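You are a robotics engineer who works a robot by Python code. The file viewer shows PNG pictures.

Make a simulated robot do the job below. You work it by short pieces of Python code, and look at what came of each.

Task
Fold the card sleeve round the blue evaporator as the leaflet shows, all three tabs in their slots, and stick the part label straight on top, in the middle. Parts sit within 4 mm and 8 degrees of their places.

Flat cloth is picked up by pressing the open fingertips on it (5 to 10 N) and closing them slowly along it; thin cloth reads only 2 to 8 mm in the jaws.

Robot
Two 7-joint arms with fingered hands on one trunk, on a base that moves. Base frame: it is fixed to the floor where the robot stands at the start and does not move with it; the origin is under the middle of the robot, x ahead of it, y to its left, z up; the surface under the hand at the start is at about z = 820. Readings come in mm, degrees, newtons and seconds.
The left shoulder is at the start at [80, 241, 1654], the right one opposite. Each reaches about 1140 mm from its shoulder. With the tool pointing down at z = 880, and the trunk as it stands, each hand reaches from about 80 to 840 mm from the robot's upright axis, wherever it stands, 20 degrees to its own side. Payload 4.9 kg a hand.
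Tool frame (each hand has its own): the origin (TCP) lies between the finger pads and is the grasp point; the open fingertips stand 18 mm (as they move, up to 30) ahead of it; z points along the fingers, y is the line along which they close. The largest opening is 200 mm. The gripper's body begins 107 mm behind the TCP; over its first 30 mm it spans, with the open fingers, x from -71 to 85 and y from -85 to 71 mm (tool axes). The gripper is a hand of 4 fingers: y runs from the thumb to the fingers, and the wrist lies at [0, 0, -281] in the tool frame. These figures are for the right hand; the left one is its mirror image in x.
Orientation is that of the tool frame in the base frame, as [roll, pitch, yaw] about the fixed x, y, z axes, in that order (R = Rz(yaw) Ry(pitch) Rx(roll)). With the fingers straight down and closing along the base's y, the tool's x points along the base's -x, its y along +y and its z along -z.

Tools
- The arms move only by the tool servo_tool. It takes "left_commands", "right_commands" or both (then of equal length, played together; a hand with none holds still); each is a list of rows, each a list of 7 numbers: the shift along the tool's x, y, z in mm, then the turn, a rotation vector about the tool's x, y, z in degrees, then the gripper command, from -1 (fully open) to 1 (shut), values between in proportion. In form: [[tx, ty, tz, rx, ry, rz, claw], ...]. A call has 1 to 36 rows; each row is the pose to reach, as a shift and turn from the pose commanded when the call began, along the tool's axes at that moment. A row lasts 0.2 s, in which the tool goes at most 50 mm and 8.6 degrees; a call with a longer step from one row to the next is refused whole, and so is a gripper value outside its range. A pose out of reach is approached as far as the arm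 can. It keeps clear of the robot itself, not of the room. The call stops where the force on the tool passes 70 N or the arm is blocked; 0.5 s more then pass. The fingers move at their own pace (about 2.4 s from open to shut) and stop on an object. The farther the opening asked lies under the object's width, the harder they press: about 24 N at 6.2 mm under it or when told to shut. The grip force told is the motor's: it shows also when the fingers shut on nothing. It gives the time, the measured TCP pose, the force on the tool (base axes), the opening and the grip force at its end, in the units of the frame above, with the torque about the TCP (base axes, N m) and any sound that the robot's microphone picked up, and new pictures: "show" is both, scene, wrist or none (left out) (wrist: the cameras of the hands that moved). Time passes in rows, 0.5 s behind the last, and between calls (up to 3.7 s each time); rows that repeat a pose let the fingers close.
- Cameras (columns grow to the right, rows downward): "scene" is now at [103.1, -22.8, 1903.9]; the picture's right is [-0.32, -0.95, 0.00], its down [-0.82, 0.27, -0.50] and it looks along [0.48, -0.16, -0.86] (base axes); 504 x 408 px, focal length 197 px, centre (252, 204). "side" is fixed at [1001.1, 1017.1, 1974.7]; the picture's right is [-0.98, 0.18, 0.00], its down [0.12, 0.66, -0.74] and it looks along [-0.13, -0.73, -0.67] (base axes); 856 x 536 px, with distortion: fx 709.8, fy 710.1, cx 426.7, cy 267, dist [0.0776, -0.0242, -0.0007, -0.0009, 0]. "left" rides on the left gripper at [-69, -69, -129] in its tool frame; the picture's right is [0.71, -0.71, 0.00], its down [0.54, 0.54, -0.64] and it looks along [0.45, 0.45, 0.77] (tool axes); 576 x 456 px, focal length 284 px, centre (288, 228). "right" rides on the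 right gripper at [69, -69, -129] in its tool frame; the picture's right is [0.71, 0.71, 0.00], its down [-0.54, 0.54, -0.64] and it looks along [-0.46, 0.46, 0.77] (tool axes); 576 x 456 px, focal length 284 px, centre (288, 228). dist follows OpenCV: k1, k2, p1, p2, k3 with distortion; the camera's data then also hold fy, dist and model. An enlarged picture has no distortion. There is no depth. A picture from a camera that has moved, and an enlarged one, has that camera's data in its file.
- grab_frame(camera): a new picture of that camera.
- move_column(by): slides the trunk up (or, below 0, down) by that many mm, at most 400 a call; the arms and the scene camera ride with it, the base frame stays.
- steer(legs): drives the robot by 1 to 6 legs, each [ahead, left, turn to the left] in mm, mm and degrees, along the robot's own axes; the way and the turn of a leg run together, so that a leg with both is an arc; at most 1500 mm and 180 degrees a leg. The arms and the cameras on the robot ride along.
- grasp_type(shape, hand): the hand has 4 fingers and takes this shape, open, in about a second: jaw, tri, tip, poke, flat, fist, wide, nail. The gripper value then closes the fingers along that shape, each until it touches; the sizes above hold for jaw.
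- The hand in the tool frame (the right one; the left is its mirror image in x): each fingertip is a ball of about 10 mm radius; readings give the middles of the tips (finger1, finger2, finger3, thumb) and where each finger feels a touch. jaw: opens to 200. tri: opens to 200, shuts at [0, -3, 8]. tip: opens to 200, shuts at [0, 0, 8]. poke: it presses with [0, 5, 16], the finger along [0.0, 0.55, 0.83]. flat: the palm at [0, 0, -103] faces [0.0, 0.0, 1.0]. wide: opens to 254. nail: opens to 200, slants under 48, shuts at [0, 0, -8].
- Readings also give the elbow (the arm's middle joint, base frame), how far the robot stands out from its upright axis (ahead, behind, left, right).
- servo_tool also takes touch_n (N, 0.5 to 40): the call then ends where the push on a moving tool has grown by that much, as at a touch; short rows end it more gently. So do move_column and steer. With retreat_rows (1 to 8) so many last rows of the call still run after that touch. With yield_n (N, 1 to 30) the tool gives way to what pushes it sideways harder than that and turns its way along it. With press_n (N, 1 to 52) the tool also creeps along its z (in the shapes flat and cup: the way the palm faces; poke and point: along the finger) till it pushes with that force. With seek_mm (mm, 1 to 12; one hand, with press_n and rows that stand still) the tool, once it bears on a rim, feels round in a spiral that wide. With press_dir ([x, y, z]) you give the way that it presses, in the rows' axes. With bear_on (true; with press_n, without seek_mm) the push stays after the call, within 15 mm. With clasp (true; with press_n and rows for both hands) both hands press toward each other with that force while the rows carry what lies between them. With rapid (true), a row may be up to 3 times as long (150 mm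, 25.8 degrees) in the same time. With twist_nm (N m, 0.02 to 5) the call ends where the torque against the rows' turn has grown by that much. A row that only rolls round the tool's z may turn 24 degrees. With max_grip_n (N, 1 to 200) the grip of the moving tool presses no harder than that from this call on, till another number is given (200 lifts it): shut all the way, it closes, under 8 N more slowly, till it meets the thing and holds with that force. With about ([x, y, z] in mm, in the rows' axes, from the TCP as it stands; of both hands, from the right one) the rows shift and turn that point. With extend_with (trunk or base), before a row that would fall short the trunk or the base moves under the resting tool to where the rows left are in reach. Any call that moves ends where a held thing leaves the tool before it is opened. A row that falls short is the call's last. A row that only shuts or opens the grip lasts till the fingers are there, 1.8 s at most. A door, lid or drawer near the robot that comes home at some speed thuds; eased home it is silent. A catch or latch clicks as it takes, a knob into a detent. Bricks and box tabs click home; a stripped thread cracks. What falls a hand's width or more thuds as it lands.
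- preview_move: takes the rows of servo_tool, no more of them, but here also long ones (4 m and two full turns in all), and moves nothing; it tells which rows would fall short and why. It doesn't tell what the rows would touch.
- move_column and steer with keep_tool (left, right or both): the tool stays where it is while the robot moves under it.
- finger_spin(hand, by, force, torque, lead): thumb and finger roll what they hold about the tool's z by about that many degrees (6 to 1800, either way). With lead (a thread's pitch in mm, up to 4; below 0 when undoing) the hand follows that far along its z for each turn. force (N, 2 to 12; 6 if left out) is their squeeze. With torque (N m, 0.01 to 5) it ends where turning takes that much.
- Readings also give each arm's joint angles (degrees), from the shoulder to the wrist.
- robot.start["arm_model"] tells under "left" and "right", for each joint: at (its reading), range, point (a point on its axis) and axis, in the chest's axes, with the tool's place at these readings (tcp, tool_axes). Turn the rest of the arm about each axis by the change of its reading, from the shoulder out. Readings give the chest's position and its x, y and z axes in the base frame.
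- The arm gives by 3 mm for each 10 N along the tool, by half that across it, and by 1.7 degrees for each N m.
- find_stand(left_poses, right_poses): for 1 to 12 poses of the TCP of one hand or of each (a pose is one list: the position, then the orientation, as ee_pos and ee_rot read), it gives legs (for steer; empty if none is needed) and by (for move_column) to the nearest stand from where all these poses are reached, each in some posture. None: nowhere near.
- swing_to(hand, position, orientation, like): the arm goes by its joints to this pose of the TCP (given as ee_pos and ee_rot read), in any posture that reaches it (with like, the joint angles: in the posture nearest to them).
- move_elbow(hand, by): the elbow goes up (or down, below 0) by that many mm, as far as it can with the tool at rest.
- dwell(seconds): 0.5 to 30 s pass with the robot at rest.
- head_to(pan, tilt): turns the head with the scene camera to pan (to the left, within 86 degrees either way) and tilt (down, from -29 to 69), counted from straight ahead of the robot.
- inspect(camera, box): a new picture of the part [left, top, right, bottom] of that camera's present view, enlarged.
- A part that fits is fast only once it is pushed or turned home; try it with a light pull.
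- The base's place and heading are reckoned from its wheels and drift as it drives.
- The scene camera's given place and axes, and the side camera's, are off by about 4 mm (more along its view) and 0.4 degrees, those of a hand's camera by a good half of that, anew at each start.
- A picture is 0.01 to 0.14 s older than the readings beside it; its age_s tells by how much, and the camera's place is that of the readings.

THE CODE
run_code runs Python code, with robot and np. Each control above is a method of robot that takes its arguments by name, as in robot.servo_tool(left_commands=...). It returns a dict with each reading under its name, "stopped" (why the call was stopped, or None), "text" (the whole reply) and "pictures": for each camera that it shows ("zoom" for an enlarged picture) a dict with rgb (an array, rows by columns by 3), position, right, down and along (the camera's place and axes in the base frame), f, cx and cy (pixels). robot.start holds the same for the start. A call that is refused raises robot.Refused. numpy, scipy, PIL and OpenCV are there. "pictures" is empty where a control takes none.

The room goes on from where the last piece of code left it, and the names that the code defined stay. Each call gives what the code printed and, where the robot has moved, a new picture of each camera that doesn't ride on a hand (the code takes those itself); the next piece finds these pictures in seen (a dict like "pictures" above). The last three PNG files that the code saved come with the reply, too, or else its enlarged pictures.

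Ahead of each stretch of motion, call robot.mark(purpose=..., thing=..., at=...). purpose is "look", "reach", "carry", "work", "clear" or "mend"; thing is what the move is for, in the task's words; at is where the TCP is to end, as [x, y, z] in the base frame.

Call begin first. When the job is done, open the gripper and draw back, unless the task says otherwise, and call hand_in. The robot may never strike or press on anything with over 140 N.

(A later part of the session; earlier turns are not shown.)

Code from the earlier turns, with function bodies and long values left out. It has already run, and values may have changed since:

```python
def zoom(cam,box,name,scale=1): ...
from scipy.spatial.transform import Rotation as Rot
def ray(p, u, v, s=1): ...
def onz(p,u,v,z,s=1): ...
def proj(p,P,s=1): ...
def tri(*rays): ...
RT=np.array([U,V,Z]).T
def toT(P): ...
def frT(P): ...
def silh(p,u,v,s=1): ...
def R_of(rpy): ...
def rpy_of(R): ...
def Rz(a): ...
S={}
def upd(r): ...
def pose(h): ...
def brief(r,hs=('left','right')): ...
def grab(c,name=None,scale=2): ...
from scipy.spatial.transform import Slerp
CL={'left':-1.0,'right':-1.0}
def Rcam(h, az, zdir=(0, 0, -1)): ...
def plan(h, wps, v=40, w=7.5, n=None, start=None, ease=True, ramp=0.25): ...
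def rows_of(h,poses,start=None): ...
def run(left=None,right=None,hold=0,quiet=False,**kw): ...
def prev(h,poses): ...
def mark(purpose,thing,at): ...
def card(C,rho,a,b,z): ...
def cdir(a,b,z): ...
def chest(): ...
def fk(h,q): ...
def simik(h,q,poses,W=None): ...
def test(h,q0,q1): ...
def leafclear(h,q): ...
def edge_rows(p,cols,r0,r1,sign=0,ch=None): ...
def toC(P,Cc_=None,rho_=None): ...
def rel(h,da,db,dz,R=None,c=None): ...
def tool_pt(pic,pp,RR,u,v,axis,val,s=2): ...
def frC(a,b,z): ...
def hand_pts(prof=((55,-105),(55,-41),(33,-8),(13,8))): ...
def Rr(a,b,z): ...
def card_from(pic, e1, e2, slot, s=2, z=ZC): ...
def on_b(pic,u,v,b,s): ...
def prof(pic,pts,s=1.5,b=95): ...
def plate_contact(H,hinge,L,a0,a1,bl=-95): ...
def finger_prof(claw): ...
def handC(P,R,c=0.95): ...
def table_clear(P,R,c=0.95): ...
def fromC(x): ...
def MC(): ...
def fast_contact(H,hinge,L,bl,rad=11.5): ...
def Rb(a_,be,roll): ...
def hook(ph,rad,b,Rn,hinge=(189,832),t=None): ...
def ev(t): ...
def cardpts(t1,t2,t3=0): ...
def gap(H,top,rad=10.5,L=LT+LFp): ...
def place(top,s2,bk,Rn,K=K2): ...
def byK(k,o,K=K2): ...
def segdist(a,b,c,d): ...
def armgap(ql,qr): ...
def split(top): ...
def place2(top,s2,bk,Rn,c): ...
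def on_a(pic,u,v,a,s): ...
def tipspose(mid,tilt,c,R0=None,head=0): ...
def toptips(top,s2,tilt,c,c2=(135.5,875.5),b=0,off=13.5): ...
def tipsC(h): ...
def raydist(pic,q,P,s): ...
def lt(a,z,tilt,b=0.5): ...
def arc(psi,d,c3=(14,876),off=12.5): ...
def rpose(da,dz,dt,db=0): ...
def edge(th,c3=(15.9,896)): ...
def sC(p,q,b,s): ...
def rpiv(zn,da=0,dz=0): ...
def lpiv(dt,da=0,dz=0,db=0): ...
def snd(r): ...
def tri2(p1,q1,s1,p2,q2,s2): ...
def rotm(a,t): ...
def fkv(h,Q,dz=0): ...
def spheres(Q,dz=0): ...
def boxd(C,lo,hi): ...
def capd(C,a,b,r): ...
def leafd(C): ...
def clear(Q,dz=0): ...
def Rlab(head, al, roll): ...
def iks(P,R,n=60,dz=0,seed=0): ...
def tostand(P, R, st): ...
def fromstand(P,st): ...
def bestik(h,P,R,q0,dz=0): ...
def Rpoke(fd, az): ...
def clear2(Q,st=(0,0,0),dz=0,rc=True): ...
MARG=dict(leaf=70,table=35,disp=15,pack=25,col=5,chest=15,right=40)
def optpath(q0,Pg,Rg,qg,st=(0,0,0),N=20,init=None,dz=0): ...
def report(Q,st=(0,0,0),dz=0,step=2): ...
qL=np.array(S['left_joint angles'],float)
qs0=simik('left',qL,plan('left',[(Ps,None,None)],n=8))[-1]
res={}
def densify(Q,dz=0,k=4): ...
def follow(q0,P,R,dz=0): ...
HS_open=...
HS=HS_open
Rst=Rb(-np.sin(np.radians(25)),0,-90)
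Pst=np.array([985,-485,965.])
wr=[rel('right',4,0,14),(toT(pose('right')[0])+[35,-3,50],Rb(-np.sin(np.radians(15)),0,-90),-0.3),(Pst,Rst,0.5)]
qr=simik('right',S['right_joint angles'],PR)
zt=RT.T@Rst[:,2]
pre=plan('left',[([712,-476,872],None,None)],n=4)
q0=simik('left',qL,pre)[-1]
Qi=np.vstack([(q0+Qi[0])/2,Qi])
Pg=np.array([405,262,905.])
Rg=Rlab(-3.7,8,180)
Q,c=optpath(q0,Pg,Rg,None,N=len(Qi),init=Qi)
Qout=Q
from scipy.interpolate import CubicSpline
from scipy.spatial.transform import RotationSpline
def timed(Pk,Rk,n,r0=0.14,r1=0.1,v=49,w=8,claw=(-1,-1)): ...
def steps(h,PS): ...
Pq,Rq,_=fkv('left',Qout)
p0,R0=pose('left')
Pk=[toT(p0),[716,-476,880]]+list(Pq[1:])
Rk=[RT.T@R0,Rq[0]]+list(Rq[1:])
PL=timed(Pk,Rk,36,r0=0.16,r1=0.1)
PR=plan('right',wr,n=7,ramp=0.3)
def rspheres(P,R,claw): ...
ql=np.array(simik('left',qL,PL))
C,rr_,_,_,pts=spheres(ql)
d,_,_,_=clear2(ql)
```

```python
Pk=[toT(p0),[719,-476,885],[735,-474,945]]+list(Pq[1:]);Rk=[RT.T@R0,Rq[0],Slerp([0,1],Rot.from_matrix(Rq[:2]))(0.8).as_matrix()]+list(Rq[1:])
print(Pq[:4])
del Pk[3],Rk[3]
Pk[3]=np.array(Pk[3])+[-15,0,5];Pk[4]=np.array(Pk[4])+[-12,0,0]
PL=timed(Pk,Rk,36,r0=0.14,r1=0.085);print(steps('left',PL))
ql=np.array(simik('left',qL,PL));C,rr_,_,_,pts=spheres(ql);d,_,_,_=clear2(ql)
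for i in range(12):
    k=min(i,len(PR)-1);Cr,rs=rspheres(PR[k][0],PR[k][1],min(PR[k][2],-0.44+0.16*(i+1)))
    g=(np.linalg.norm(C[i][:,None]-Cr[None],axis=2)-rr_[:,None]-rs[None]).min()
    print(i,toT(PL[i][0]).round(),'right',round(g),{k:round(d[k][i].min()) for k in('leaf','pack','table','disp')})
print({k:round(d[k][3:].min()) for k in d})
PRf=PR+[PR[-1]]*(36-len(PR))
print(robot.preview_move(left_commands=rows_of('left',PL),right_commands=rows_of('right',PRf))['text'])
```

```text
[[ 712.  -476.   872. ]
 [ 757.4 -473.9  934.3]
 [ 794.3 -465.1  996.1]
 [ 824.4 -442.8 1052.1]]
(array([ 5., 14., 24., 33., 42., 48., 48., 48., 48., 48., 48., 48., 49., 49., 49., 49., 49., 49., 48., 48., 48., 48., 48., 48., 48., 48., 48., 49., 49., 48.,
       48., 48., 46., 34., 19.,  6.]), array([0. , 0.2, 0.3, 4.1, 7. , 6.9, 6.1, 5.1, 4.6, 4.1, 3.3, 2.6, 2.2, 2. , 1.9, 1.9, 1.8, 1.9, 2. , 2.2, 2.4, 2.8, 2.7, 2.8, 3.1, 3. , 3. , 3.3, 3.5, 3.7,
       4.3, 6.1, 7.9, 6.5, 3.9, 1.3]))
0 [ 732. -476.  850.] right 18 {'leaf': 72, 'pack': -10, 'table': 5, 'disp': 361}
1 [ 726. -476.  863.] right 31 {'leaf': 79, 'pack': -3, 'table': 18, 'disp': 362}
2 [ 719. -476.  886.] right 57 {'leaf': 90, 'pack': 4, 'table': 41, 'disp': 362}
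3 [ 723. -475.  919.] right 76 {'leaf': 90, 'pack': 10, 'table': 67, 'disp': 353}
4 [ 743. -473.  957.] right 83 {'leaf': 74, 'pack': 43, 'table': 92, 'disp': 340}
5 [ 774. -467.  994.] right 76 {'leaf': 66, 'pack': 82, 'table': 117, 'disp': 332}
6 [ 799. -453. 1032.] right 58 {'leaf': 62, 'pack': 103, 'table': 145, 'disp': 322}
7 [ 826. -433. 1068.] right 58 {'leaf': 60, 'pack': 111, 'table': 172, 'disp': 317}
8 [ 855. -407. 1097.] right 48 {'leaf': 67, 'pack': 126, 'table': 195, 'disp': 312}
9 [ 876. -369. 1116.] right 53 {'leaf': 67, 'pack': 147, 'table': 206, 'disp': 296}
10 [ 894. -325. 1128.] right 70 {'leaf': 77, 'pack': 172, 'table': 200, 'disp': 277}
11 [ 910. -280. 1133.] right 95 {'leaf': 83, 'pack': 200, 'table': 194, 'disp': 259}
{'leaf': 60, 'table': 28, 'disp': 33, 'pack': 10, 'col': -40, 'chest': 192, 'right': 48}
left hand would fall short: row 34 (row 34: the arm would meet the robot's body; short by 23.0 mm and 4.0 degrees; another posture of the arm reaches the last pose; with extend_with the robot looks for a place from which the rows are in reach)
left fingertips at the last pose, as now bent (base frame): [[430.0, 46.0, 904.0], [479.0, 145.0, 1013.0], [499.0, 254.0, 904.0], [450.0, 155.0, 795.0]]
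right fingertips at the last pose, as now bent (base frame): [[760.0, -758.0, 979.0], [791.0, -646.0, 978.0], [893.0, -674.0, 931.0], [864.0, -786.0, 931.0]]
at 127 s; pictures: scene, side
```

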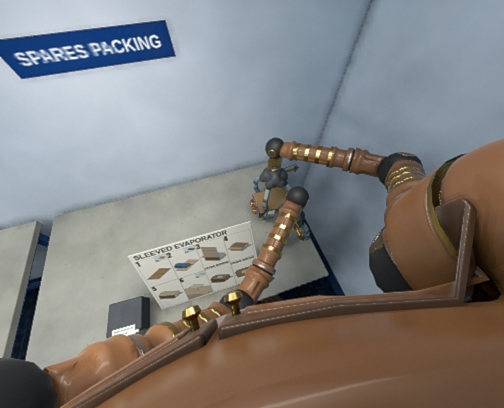

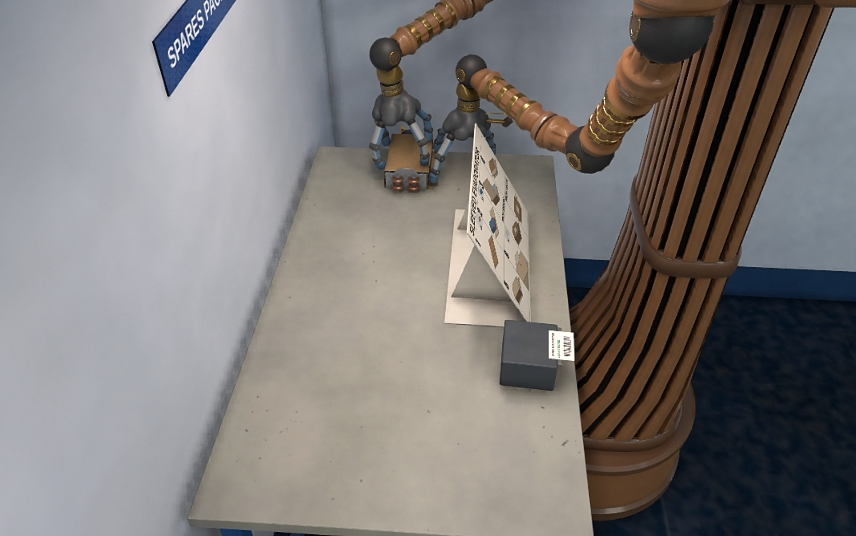

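```python
for i in range(len(Pq)-7,len(Pq)): print(Pq[i].round(),Rq[i][:,2].round(2))
def variant(Pe,he,al,k=3,extra=()):
    # blend the last knots toward a new end pose
    P2=[np.array(x,float) for x in Pk];R2=list(Rk);Re=Rlab(he,al,180);dP=np.array(Pe)-P2[-1];dR=Rot.from_matrix(Re@R2[-1].T).as_rotvec()
    for j in range(k+1):
        f=1-j/(k+1);P2[-1-j]=P2[-1-j]+f*dP;R2[-1-j]=Rot.from_rotvec(f*dR).as_matrix()@R2[-1-j]
    return P2,R2
for Pe,he,al in[([420,262,905],-3.7,8),([420,268,910],-10,10),([425,275,915],-15,12),([425,275,930],-15,20),([430,268,940],-8,20)]:
    P2,R2=variant(Pe,he,al);PLv=timed(P2,R2,36,r0=0.14,r1=0.1)
    t=robot.preview_move(left_commands=rows_of('left',PLv),right_commands=rows_of('right',PRf))['text']
    ql=np.array(simik('left',qL,PLv));d,_,_,pts=clear2(ql)
    print(Pe,he,al,t.split('\n')[0][:160],{k:round(d[k][5:].min()) for k in('leaf','table','disp')},pts[-1,3].round(),steps('left',PLv)[0].max(),steps('left',PLv)[1].max())
```

```text
[ 742.  305. 1045.] [ 0.8 -0.4 -0.4]
[ 678.  321. 1029.] [ 0.8 -0.4 -0.4]
[ 613.  328. 1013.] [ 0.9 -0.3 -0.4]
[550. 327. 994.] [ 0.9 -0.3 -0.4]
[492. 314. 971.] [ 0.9 -0.2 -0.3]
[444. 290. 940.] [ 1.  -0.2 -0.2]
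[405. 262. 905.] [ 1.  -0.1 -0.1]
[420, 262, 905] -3.7 8 every row is in reach {'leaf': 60, 'table': 21, 'disp': 30} [ 128.  -77. 1156.] 49.0 7.5
[420, 268, 910] -10 10 every row is in reach {'leaf': 60, 'table': 27, 'disp': 35} [ 115.  -48. 1155.] 48.0 7.4
[425, 275, 915] -15 12 every row is in reach {'leaf': 61, 'table': 25, 'disp': 40} [ 108.  -24. 1154.] 48.0 7.0
[425, 275, 930] -15 20 every row is in reach {'leaf': 61, 'table': 41, 'disp': 43} [  93.  -38. 1171.] 48.0 6.9
[430, 268, 940] -8 20 left hand would fall short: row 33 (row 33: the arm would meet the robot's body; short by 21.0 mm and 3.0 degrees; the last pose is in reach with the trunk move {'leaf': 61, 'table': 46, 'disp': 38} [ 100.  -78. 1181.] 48.0 7.3
at 127 s; pictures: scene, side
```

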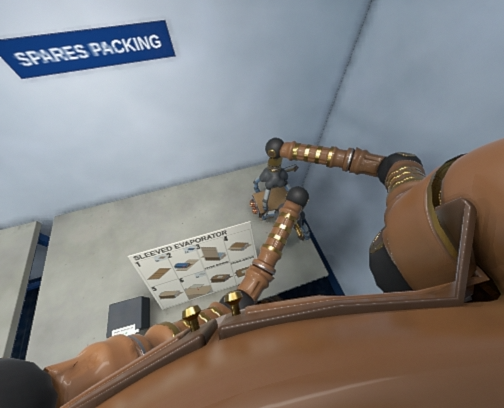

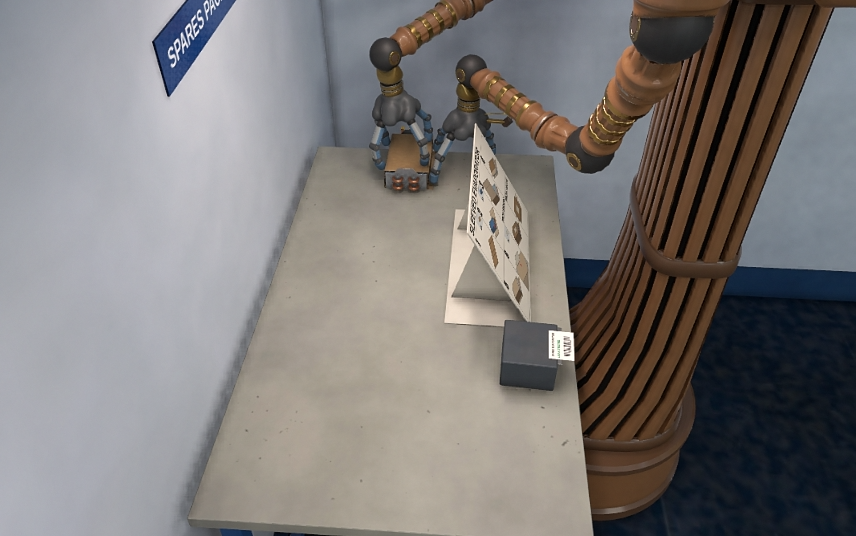

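```python
P2,R2=variant([418,274,922],-13,12);PL=timed(P2,R2,36,r0=0.14,r1=0.1)
t=robot.preview_move(left_commands=rows_of('left',PL),right_commands=rows_of('right',PRf))['text'].split('\n')
ql=np.array(simik('left',qL,PL));d,_,_,pts=clear2(ql);print(t[0],{k:round(d[k][5:].min()) for k in('leaf','table','disp')})
ext=PL[:24:2]+PL[24:]+plan('left',[([492,256,891],RT@Rlab(-3.7,8,180),-1)],n=5,start=PL[-1][:2])
t2=robot.preview_move(left_commands=rows_of('left',ext),right_commands=rows_of('right',(PR[::2]+[PR[-1]]*40)[:len(ext)]))['text'].split('\n');print(t2[0])
if t[0].startswith('every row') and t2[0].startswith('every row'):
    mark('reach','part label',toT(PL[-1][0]))
    r=run(left=PL,right=PRf);snd(r)
    zS=zoom('side',[375,130,475,200],'q25S.png',1.4)
    pL=grab('left','q25L.png',2)
```

```text
every row is in reach {'leaf': 60, 'table': 33, 'disp': 39}
every row is in reach
t 135.4 stopped None
left T [417.7 275.3 920.8] z [0.95, -0.22, -0.21] F [-0.2 -0.1  0.1] M [0.0, 0.03, 0.01] open 198.7 grip 0.0 elbow [  44.5   12.7 1218.3] wrist [149.7 336.7 978.7] q [13.6, -56.9, 44.5, 98.2, 127.8, -75.6, -119.3]
right T [ 984.2 -480.2  960.6] z [-0.4, 0.0, -0.92] F [0.3 0.3 0.3] M [0.04, -0.02, -0.04] open 50.0 grip 0.0 elbow [ 733.5 -660.9 1325.4] wrist [1097.  -481.2 1218. ] q [41.4, 69.3, -96.7, 70.4, 84.8, -97.4, -103.5]
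SOUND: []
at 135 s; pictures: scene, side, q25S.png, q25L.png
```

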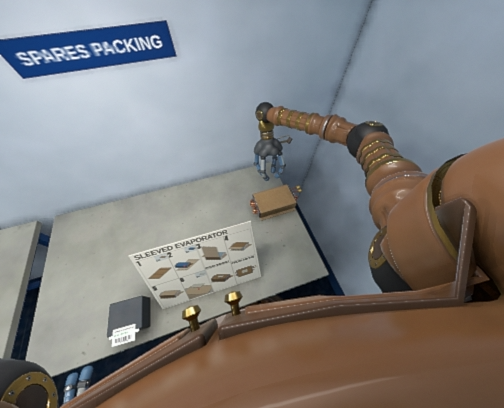

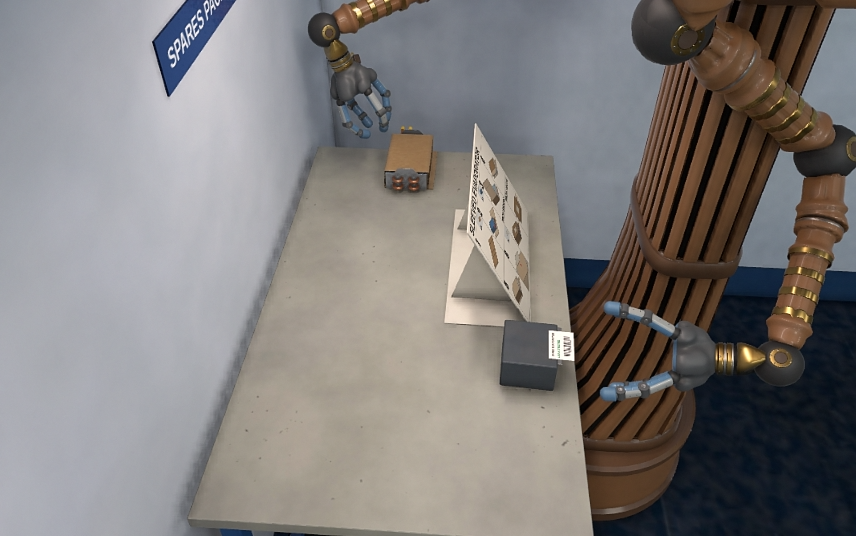

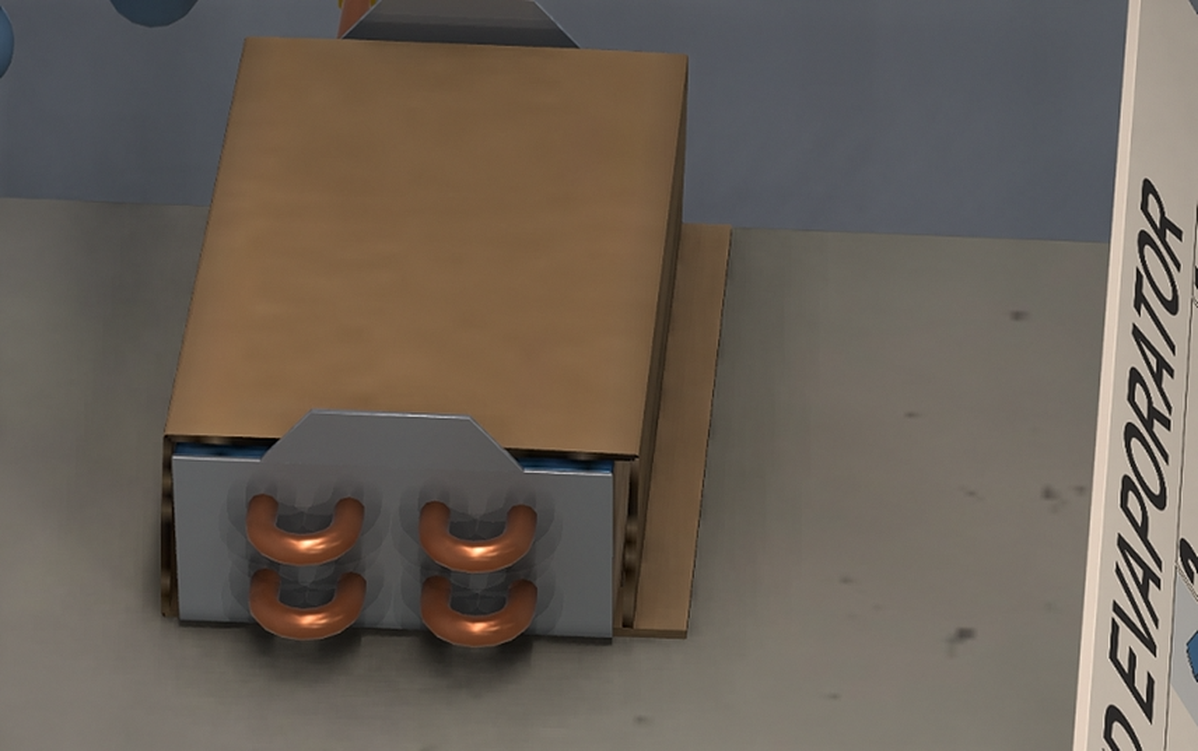

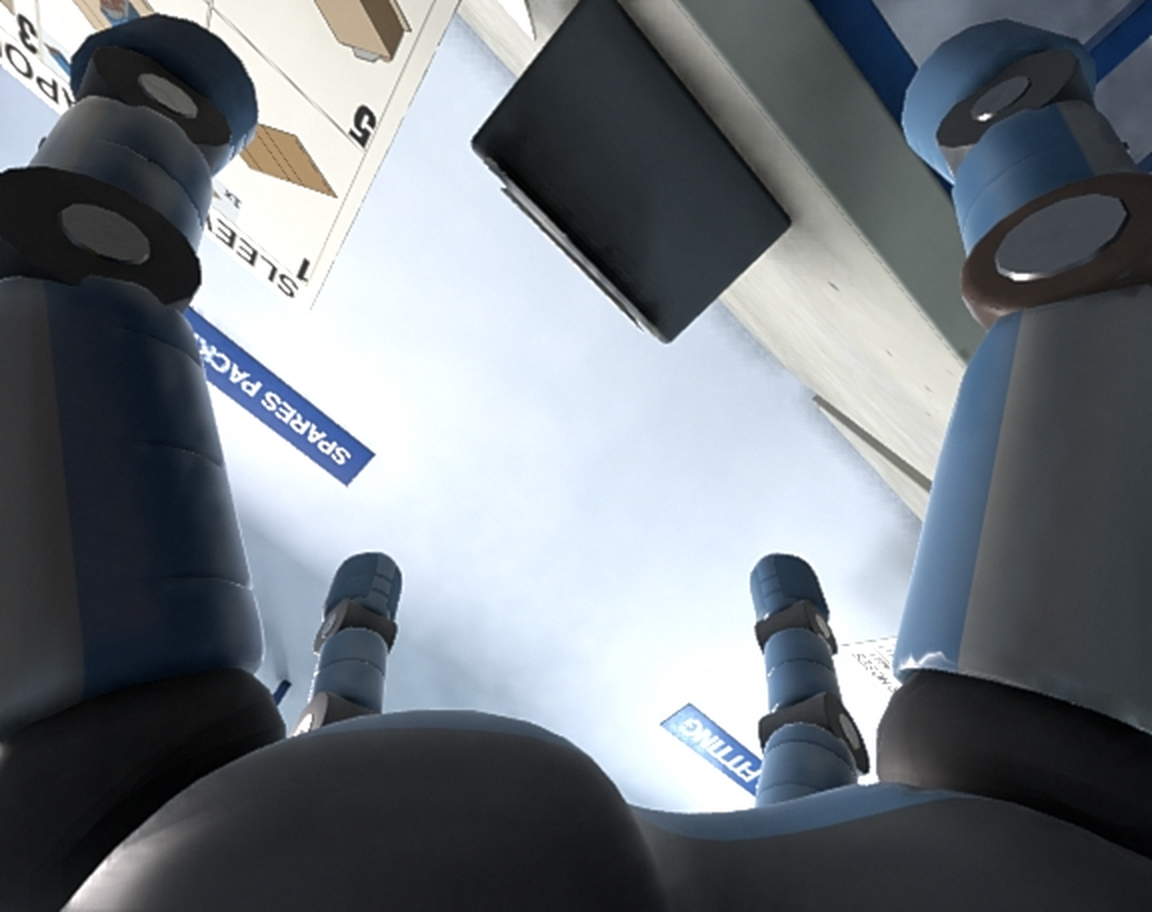

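```python
zL=zoom('left',[235,70,345,180],'q26L.png',1.8)
r=upd(robot.grasp_type(shape='tip',hand='left'));CL['left']=-1
brief(r,['left']);print(S['left_fingertips'])
zB=zoom('scene',[95,295,165,355],'q26C.png',2)
zA=zoom('side',[495,285,665,410],'q26S.png',1.4)
```

```text
t 136.3 stopped None
left T [417.7 275.3 920.8] z [0.95, -0.22, -0.21] F [-0.1  0.4  0.5] M [0.0, 0.01, -0.03] open 198.7 grip 0.0 elbow [  44.5   12.7 1218.3] wrist [149.7 336.7 978.7] q [13.6, -56.9, 44.5, 98.2, 127.8, -75.6, -119.3]
[[-143.6, -0.5, -11.1], [0.6, 110.5, 7.8], [141.6, -0.3, -10.3], [0.6, -109.7, 7.7]]
at 136 s; pictures: scene, side, q26L.png, q26C.png, q26S.png
```

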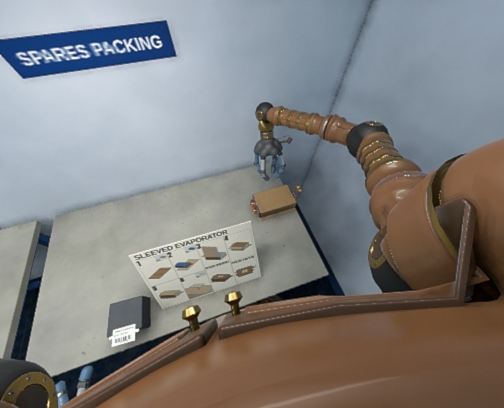

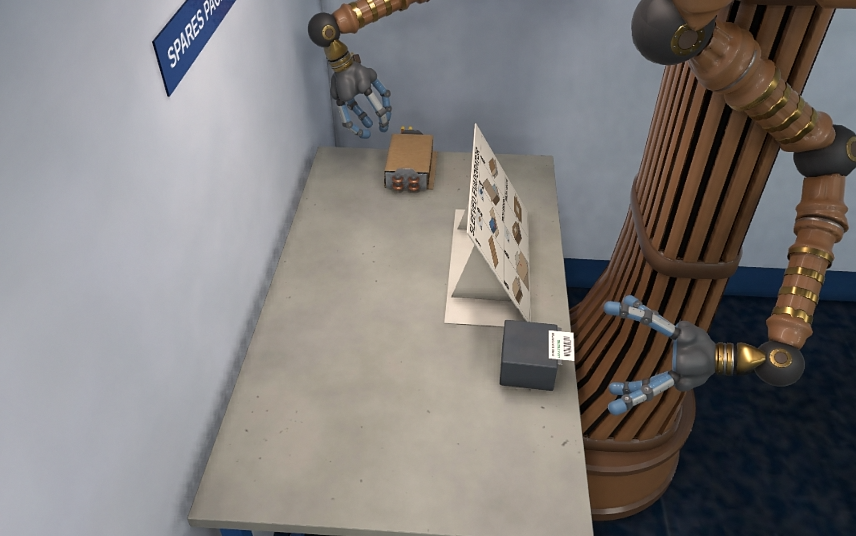

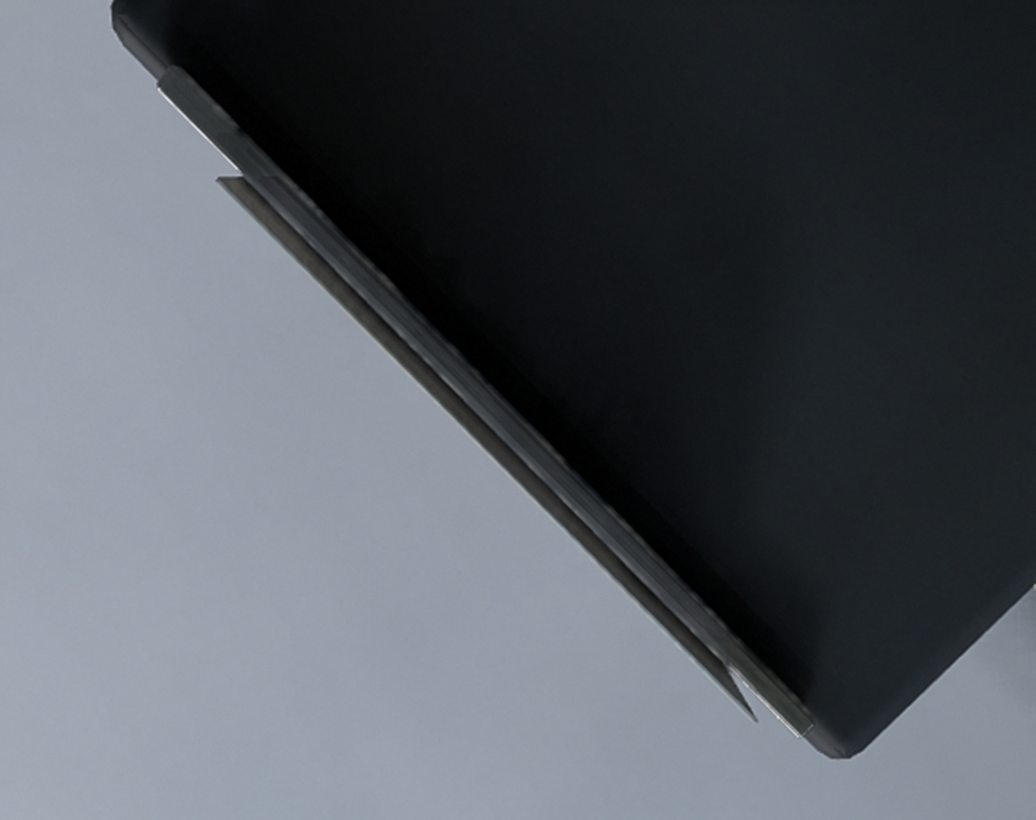

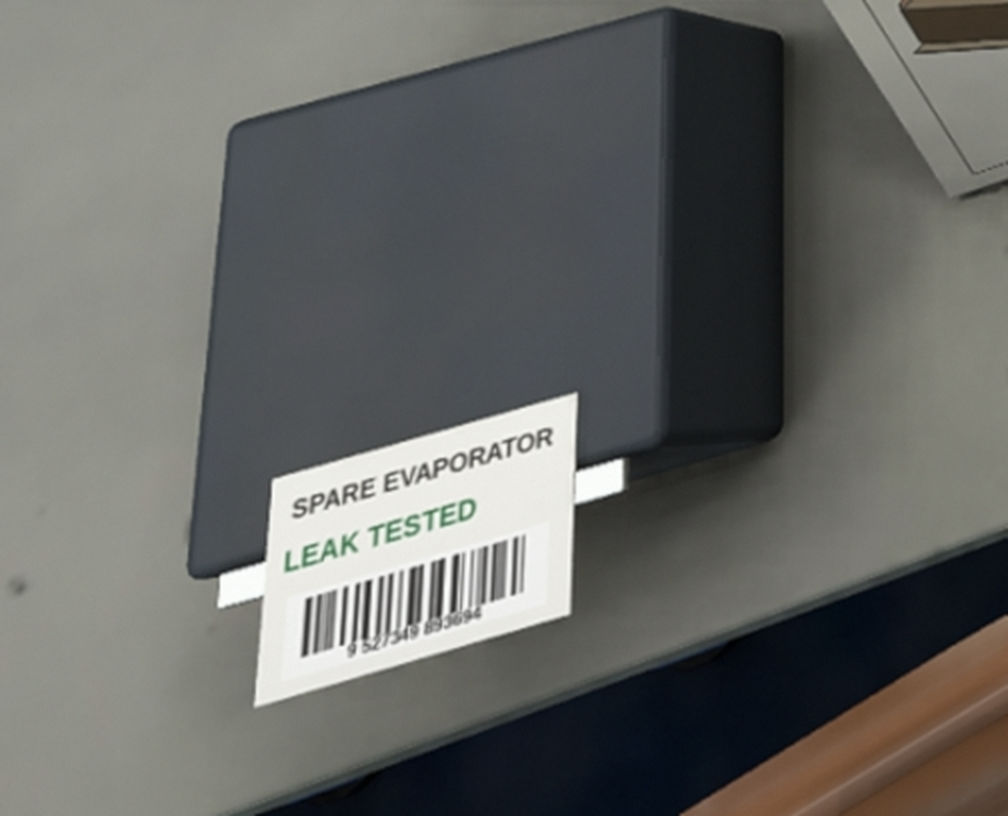

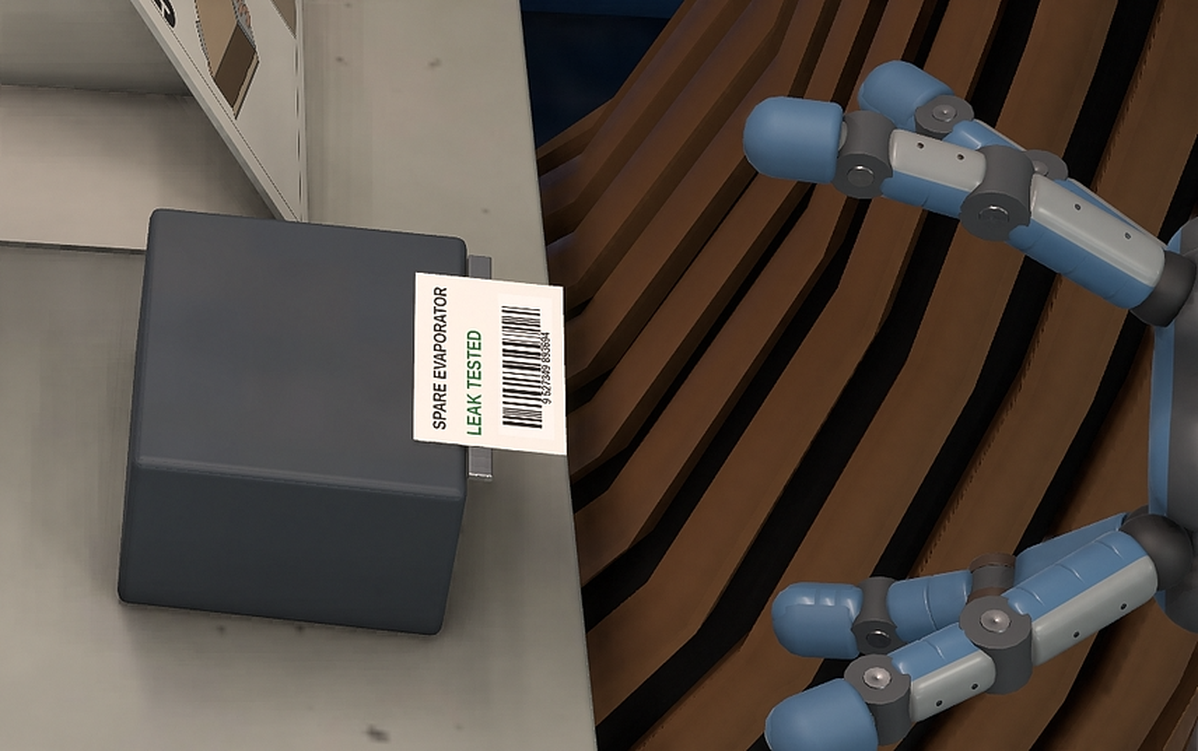

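```python
print('cam',toT(zL['position']))
print('near right',tri2(zL,(216,179),1.8,zB,(570,614),2),tri2(zL,(216,179),1.8,zA,(563,286),1.4))
print('near left',tri2(zL,(757,721),1.8,zB,(254,708),2),tri2(zL,(757,721),1.8,zA,(566,456),1.4))
print('bar right',tri2(zL,(157,90),1.8,zB,(623,490),2));print('bar left',tri2(zL,(797,738),1.8,zB,(217,609),2))
for z in(889,891):
    X=np.array([toT(onz(zB,*q,z,2)) for q in[(577,392),(272,479),(254,708),(570,614)]]);print(z,X,X.mean(0),np.linalg.norm(X-np.roll(X,1,0),axis=1))
# side camera vs fingertips
p,R=pose('left')
for t,q in zip(S['left_fingertips'],[(897,95),(785,137),(810,720),(808,619)]):
    P=p+R@np.array(t);print(toT(P),proj(zA,P,1.4),q)
pRr=grab('right','q27R.png',2)
```

```text
cam [265.2 238.4 880.5]
near right (array([485.8, 208.9, 893.9]), array([486.5, 215.5, 897.2])) (array([481.7, 209.4, 893.6]), array([482.7, 214.7, 888.5]))
near left (array([493.4, 284.1, 894.1]), array([491.6, 291.8, 898.4])) (array([488.8, 283.2, 893.8]), array([487.6, 290.6, 887.5]))
bar right (array([509.4, 195.9, 893.2]), array([510.3, 201.8, 896.1]))
bar left (array([518.7, 294. , 893.7]), array([516.8, 301.6, 897.9]))
889 [[538.3 215.9 889. ]
 [543.7 293.7 889. ]
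 [492.4 297.3 889. ]
 [487.2 219.5 889. ]] [515.4 256.6 889. ] [51.2 78.  51.4 77.9]
891 [[538.  214.9 891. ]
 [543.4 292.6 891. ]
 [492.3 296.1 891. ]
 [487.  218.5 891. ]] [515.2 255.5 891. ] [51.1 77.8 51.2 77.7]
[375.  137.8 922.6] [869.   74.5] (897, 95)
[ 447.5  269.1 1027.3] [752.1 117.3] (785, 137)
[439.4 415.6 922.6] [775.5 704.4] (810, 720)
[403.1 279.2 811.9] [780.8 588.3] (808, 619)
at 136 s; pictures: q27R.png
```

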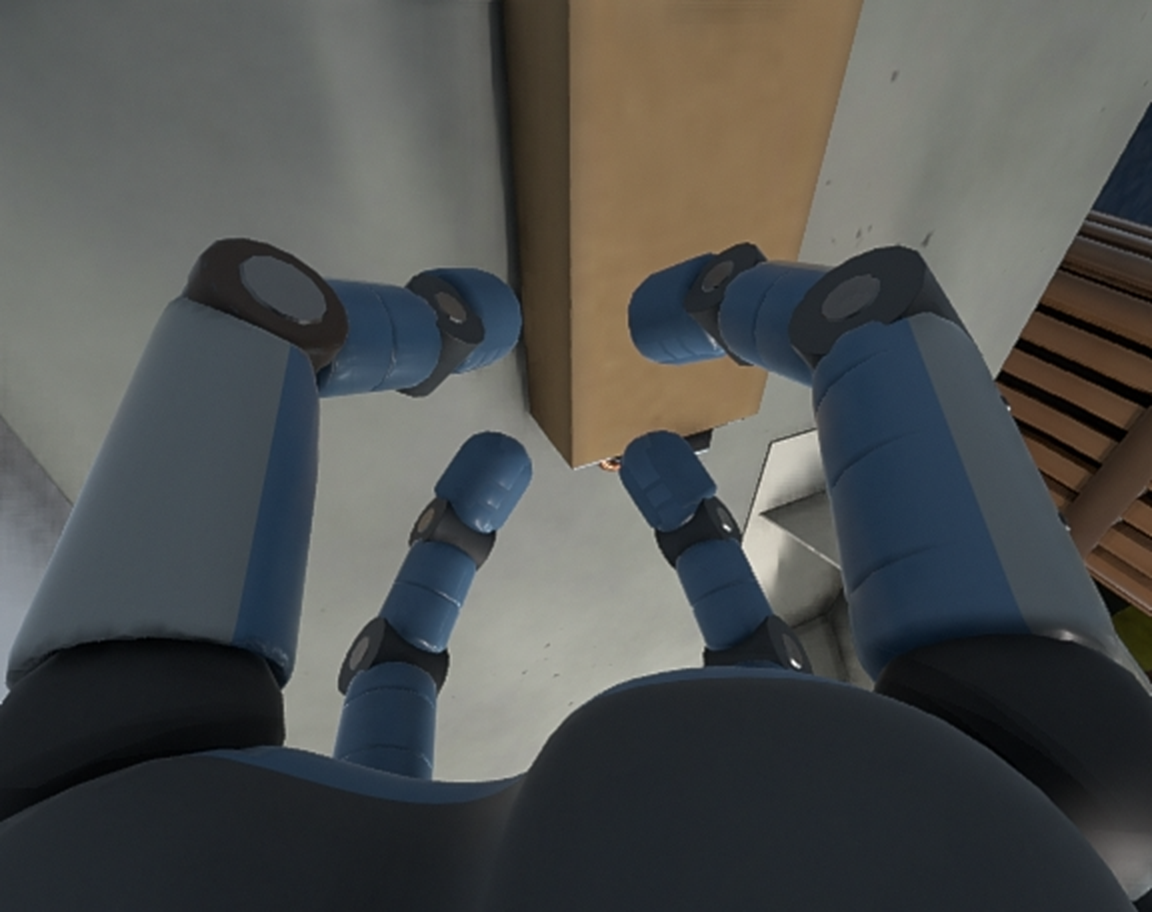

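```python
Rpk=Rlab(-3.8,4,180);E=np.array([494.5,247.5,894.0]);hd=Rz(-3.8)@[1,0,0]
pinch=E+9*hd;Ppk=pinch-Rpk@[0,0,8]
PLa=plan('left',[(Ppk-38*hd+[0,3,3],RT@Rlab(-5,6,180),None),(Ppk,RT@Rpk,None)],n=14,ramp=0.35)
PLa=[(p,R,min(0.8,-1+0.18*(i+1))) for i,(p,R,c) in enumerate(PLa)]
for i,(p,R,c) in enumerate(PLa):
    cc=min(0.8,-1+2/2.4*0.2*max(0,i));fp=finger_prof(cc);F=np.array([toT(p+R@[0,-f[0],f[1]]) for f in fp]);F=np.vstack([F[k]+np.linspace(0,1,8)[:,None]*(F[k+1]-F[k]) for k in range(3)])
    print(i,toT(p),round(cc,2),(boxd(F,[482.5,-575,770],[1175,700,824.5])-12).min().round())
prev('left',PLa)
```

```text
0 [418.3 274.7 920.2] -1.0 66.0
1 [420.2 273.1 918.3] -0.83 62.0
2 [423.4 270.4 915.3] -0.67 57.0
3 [428.3 266.8 911.2] -0.5 49.0
4 [435.  262.6 906.5] -0.33 40.0
5 [443.  258.6 902.1] -0.17 30.0
6 [451.3 255.1 899. ] 0.0 21.0
7 [460.  252.2 897.2] 0.17 16.0
8 [469.8 250.  896. ] 0.33 16.0
9 [479.  248.6 895.2] 0.5 17.0
10 [486.2 247.9 894.8] 0.67 18.0
11 [491.4 247.6 894.6] 0.8 19.0
12 [494.5 247.5 894.6] 0.8 17.0
13 [495.5 247.4 894.6] 0.8 17.0
every row is in reach
left fingertips at the last pose, as now bent (base frame): [[485.0, -19.0, 897.0], [555.0, 109.0, 1005.0], [576.0, 252.0, 897.0], [541.0, 114.0, 786.0]]
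at 136 s; pictures: scene, side
```

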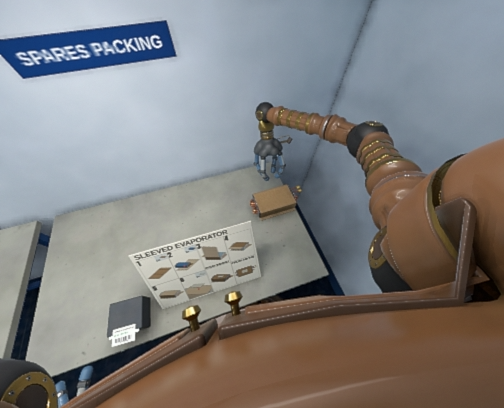

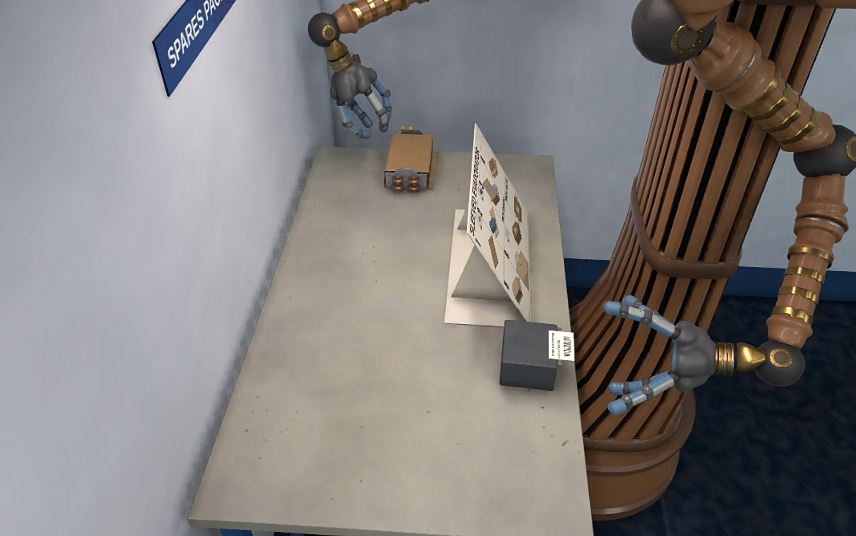

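```python
mark('reach','part label',Ppk)
r=run(left=PLa);snd(r);print(S['left_fingertips'])
zL=zoom('left',[195,110,385,260],'q28L.png',1.8)
zA=zoom('side',[525,315,605,385],'q28S.png',1.4)
```

```text
t 140.1 stopped None
left T [495.3 247.3 896.4] z [1.0, -0.06, -0.07] F [-0.5 -0.1  0.6] M [-0.01, -0.01, -0.01] open 18.7 grip 0.0 elbow [  51.4   11.3 1203.4] wrist [215.6 264.8 916.5] q [13.0, -55.4, 30.8, 97.2, 141.7, -62.4, -132.7]
SOUND: []
[[-146.3, -0.1, -13.3], [-0.3, 18.9, 7.9], [143.8, -0.5, -10.6], [0.0, -20.1, 8.4]]
at 140 s; pictures: scene, side, q28L.png, q28S.png
```

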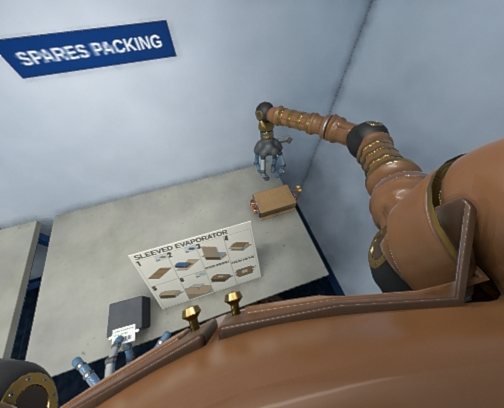

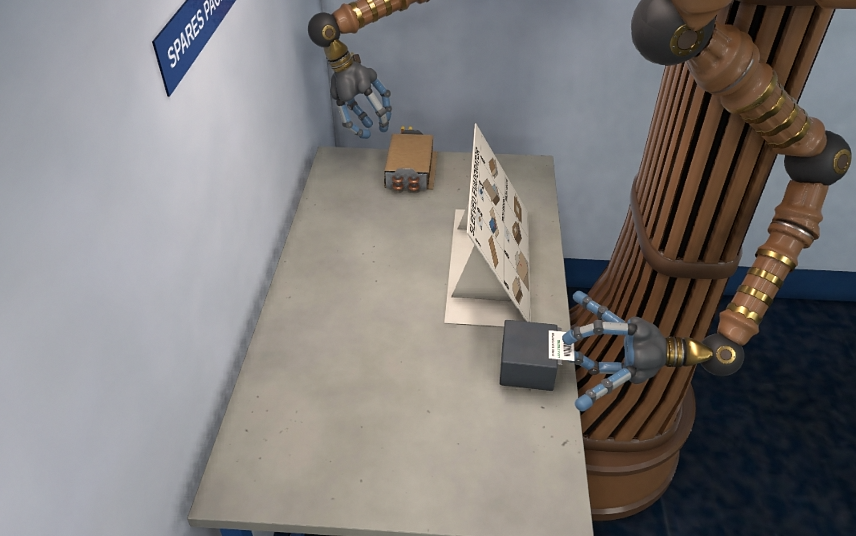

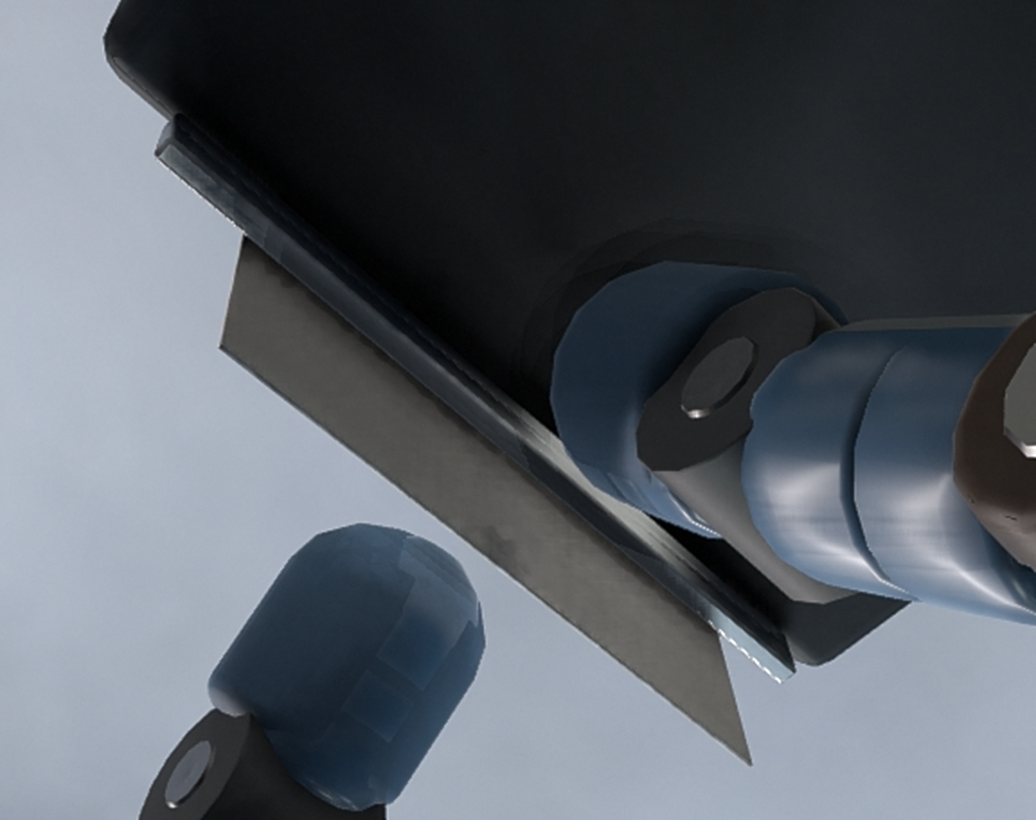

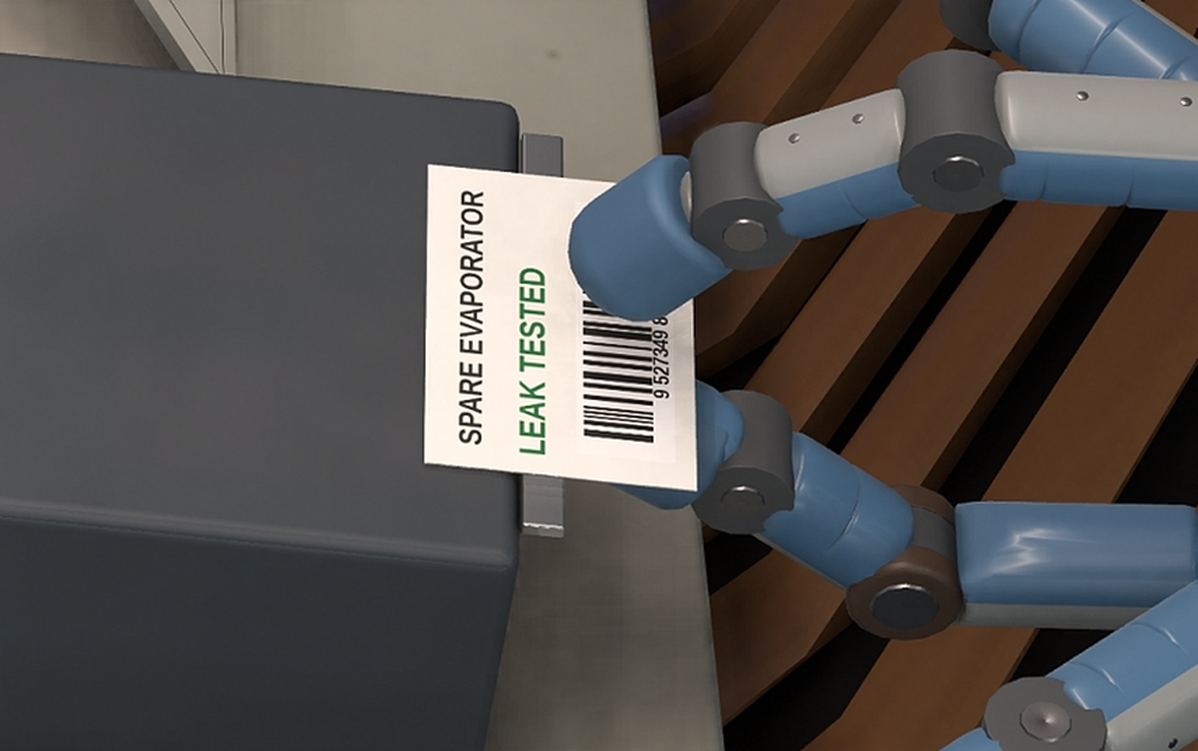

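```python
p,R=pose('left')
for z in(893,894,895,896,897):
    X=np.array([toT(onz(zL,*q,z,1.8)) for q in[(220,348),(751,766),(243,235),(718,636),(154,153),(781,684)]])
    m=(X[0]+X[1])/2
    print(z,'len',np.linalg.norm(X[0]-X[1]).round(1),'bar',np.linalg.norm(X[4]-X[5]).round(1),'mid',m,'tool',R.T@(frT(m)-p),'head',np.degrees(np.arctan2(-(X[1]-X[0])[0],(X[1]-X[0])[1])).round(1),np.degrees(np.arctan2(*(X[2]-X[0])[[1,0]])).round(1),np.degrees(np.arctan2(*(X[3]-X[1])[[1,0]])).round(1))
print([toT(p+R@np.array(t)) for t in S['left_fingertips']],toT(zL['position']))
```

```text
893 len 73.5 bar 97.9 mid [486.2 244.5 893. ] tool [-3.4 -4.  -8.7] head -3.6 -4.1 -3.0
894 len 74.8 bar 99.6 mid [488.5 245.6 894. ] tool [-2.2 -2.9 -6.6] head -3.6 -4.1 -3.0
895 len 76.1 bar 101.3 mid [490.7 246.6 895. ] tool [-1.1 -1.7 -4.5] head -3.6 -4.1 -3.0
896 len 77.3 bar 103.0 mid [493.  247.6 896. ] tool [ 0.1 -0.6 -2.3] head -3.6 -4.1 -3.0
897 len 78.6 bar 104.7 mid [495.2 248.6 897. ] tool [ 1.2  0.6 -0.2] head -3.6 -4.1 -3.0
[array([472.9, 102.2, 896.5]), array([504.5, 246.4, 914.7]), array([493.8, 391.5, 897.4]), array([502.3, 247. , 875.8])] [356.  186.3 835.5]
at 140 s; pictures: none, as the robot has not moved
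```

```python
P1=toT(pose('left')[0])-3*hd+[0,-0.5,-0.5]
PLc=plan('left',[(P1,None,None)],n=2,ease=False);PLc=[(p_,R_,c) for (p_,R_,_),c in zip(PLc,(0.85,1))]
mark('reach','part label',P1)
r=run(left=PLc,hold=3,max_grip_n=12);snd(r);print(S['left_fingertips'])
zL=zoom('left',[195,110,385,260],'q29L.png',1.8)
zA=zoom('side',[525,315,605,385],'q29S.png',1.4)
```

```text
t 141.5 stopped None
left T [491.9 246.2 895.4] z [1.0, -0.07, -0.07] F [ 2.4 -1.  -0.3] M [-0.01, -0.02, 0.01] open 0.1 grip 11.6 elbow [  55.1   11.8 1202.7] wrist [212.3 264.7 916. ] q [13.2, -55.5, 30.8, 97.0, 141.7, -62.8, -132.9]
left_mean force [0.41, -0.21, 0.36]
left_touch [None, [-0.2, 0.9, 8.2], None, [0.3, -0.3, 7.1]]
right_mean force [0.07, 0.03, 0.24]
SOUND: []
[[-139.5, 0.0, -7.7], [0.3, 7.7, 8.3], [142.2, 0.5, -9.5], [-0.1, -7.1, 6.9]]
at 141 s; pictures: scene, side, q29L.png, q29S.png
```

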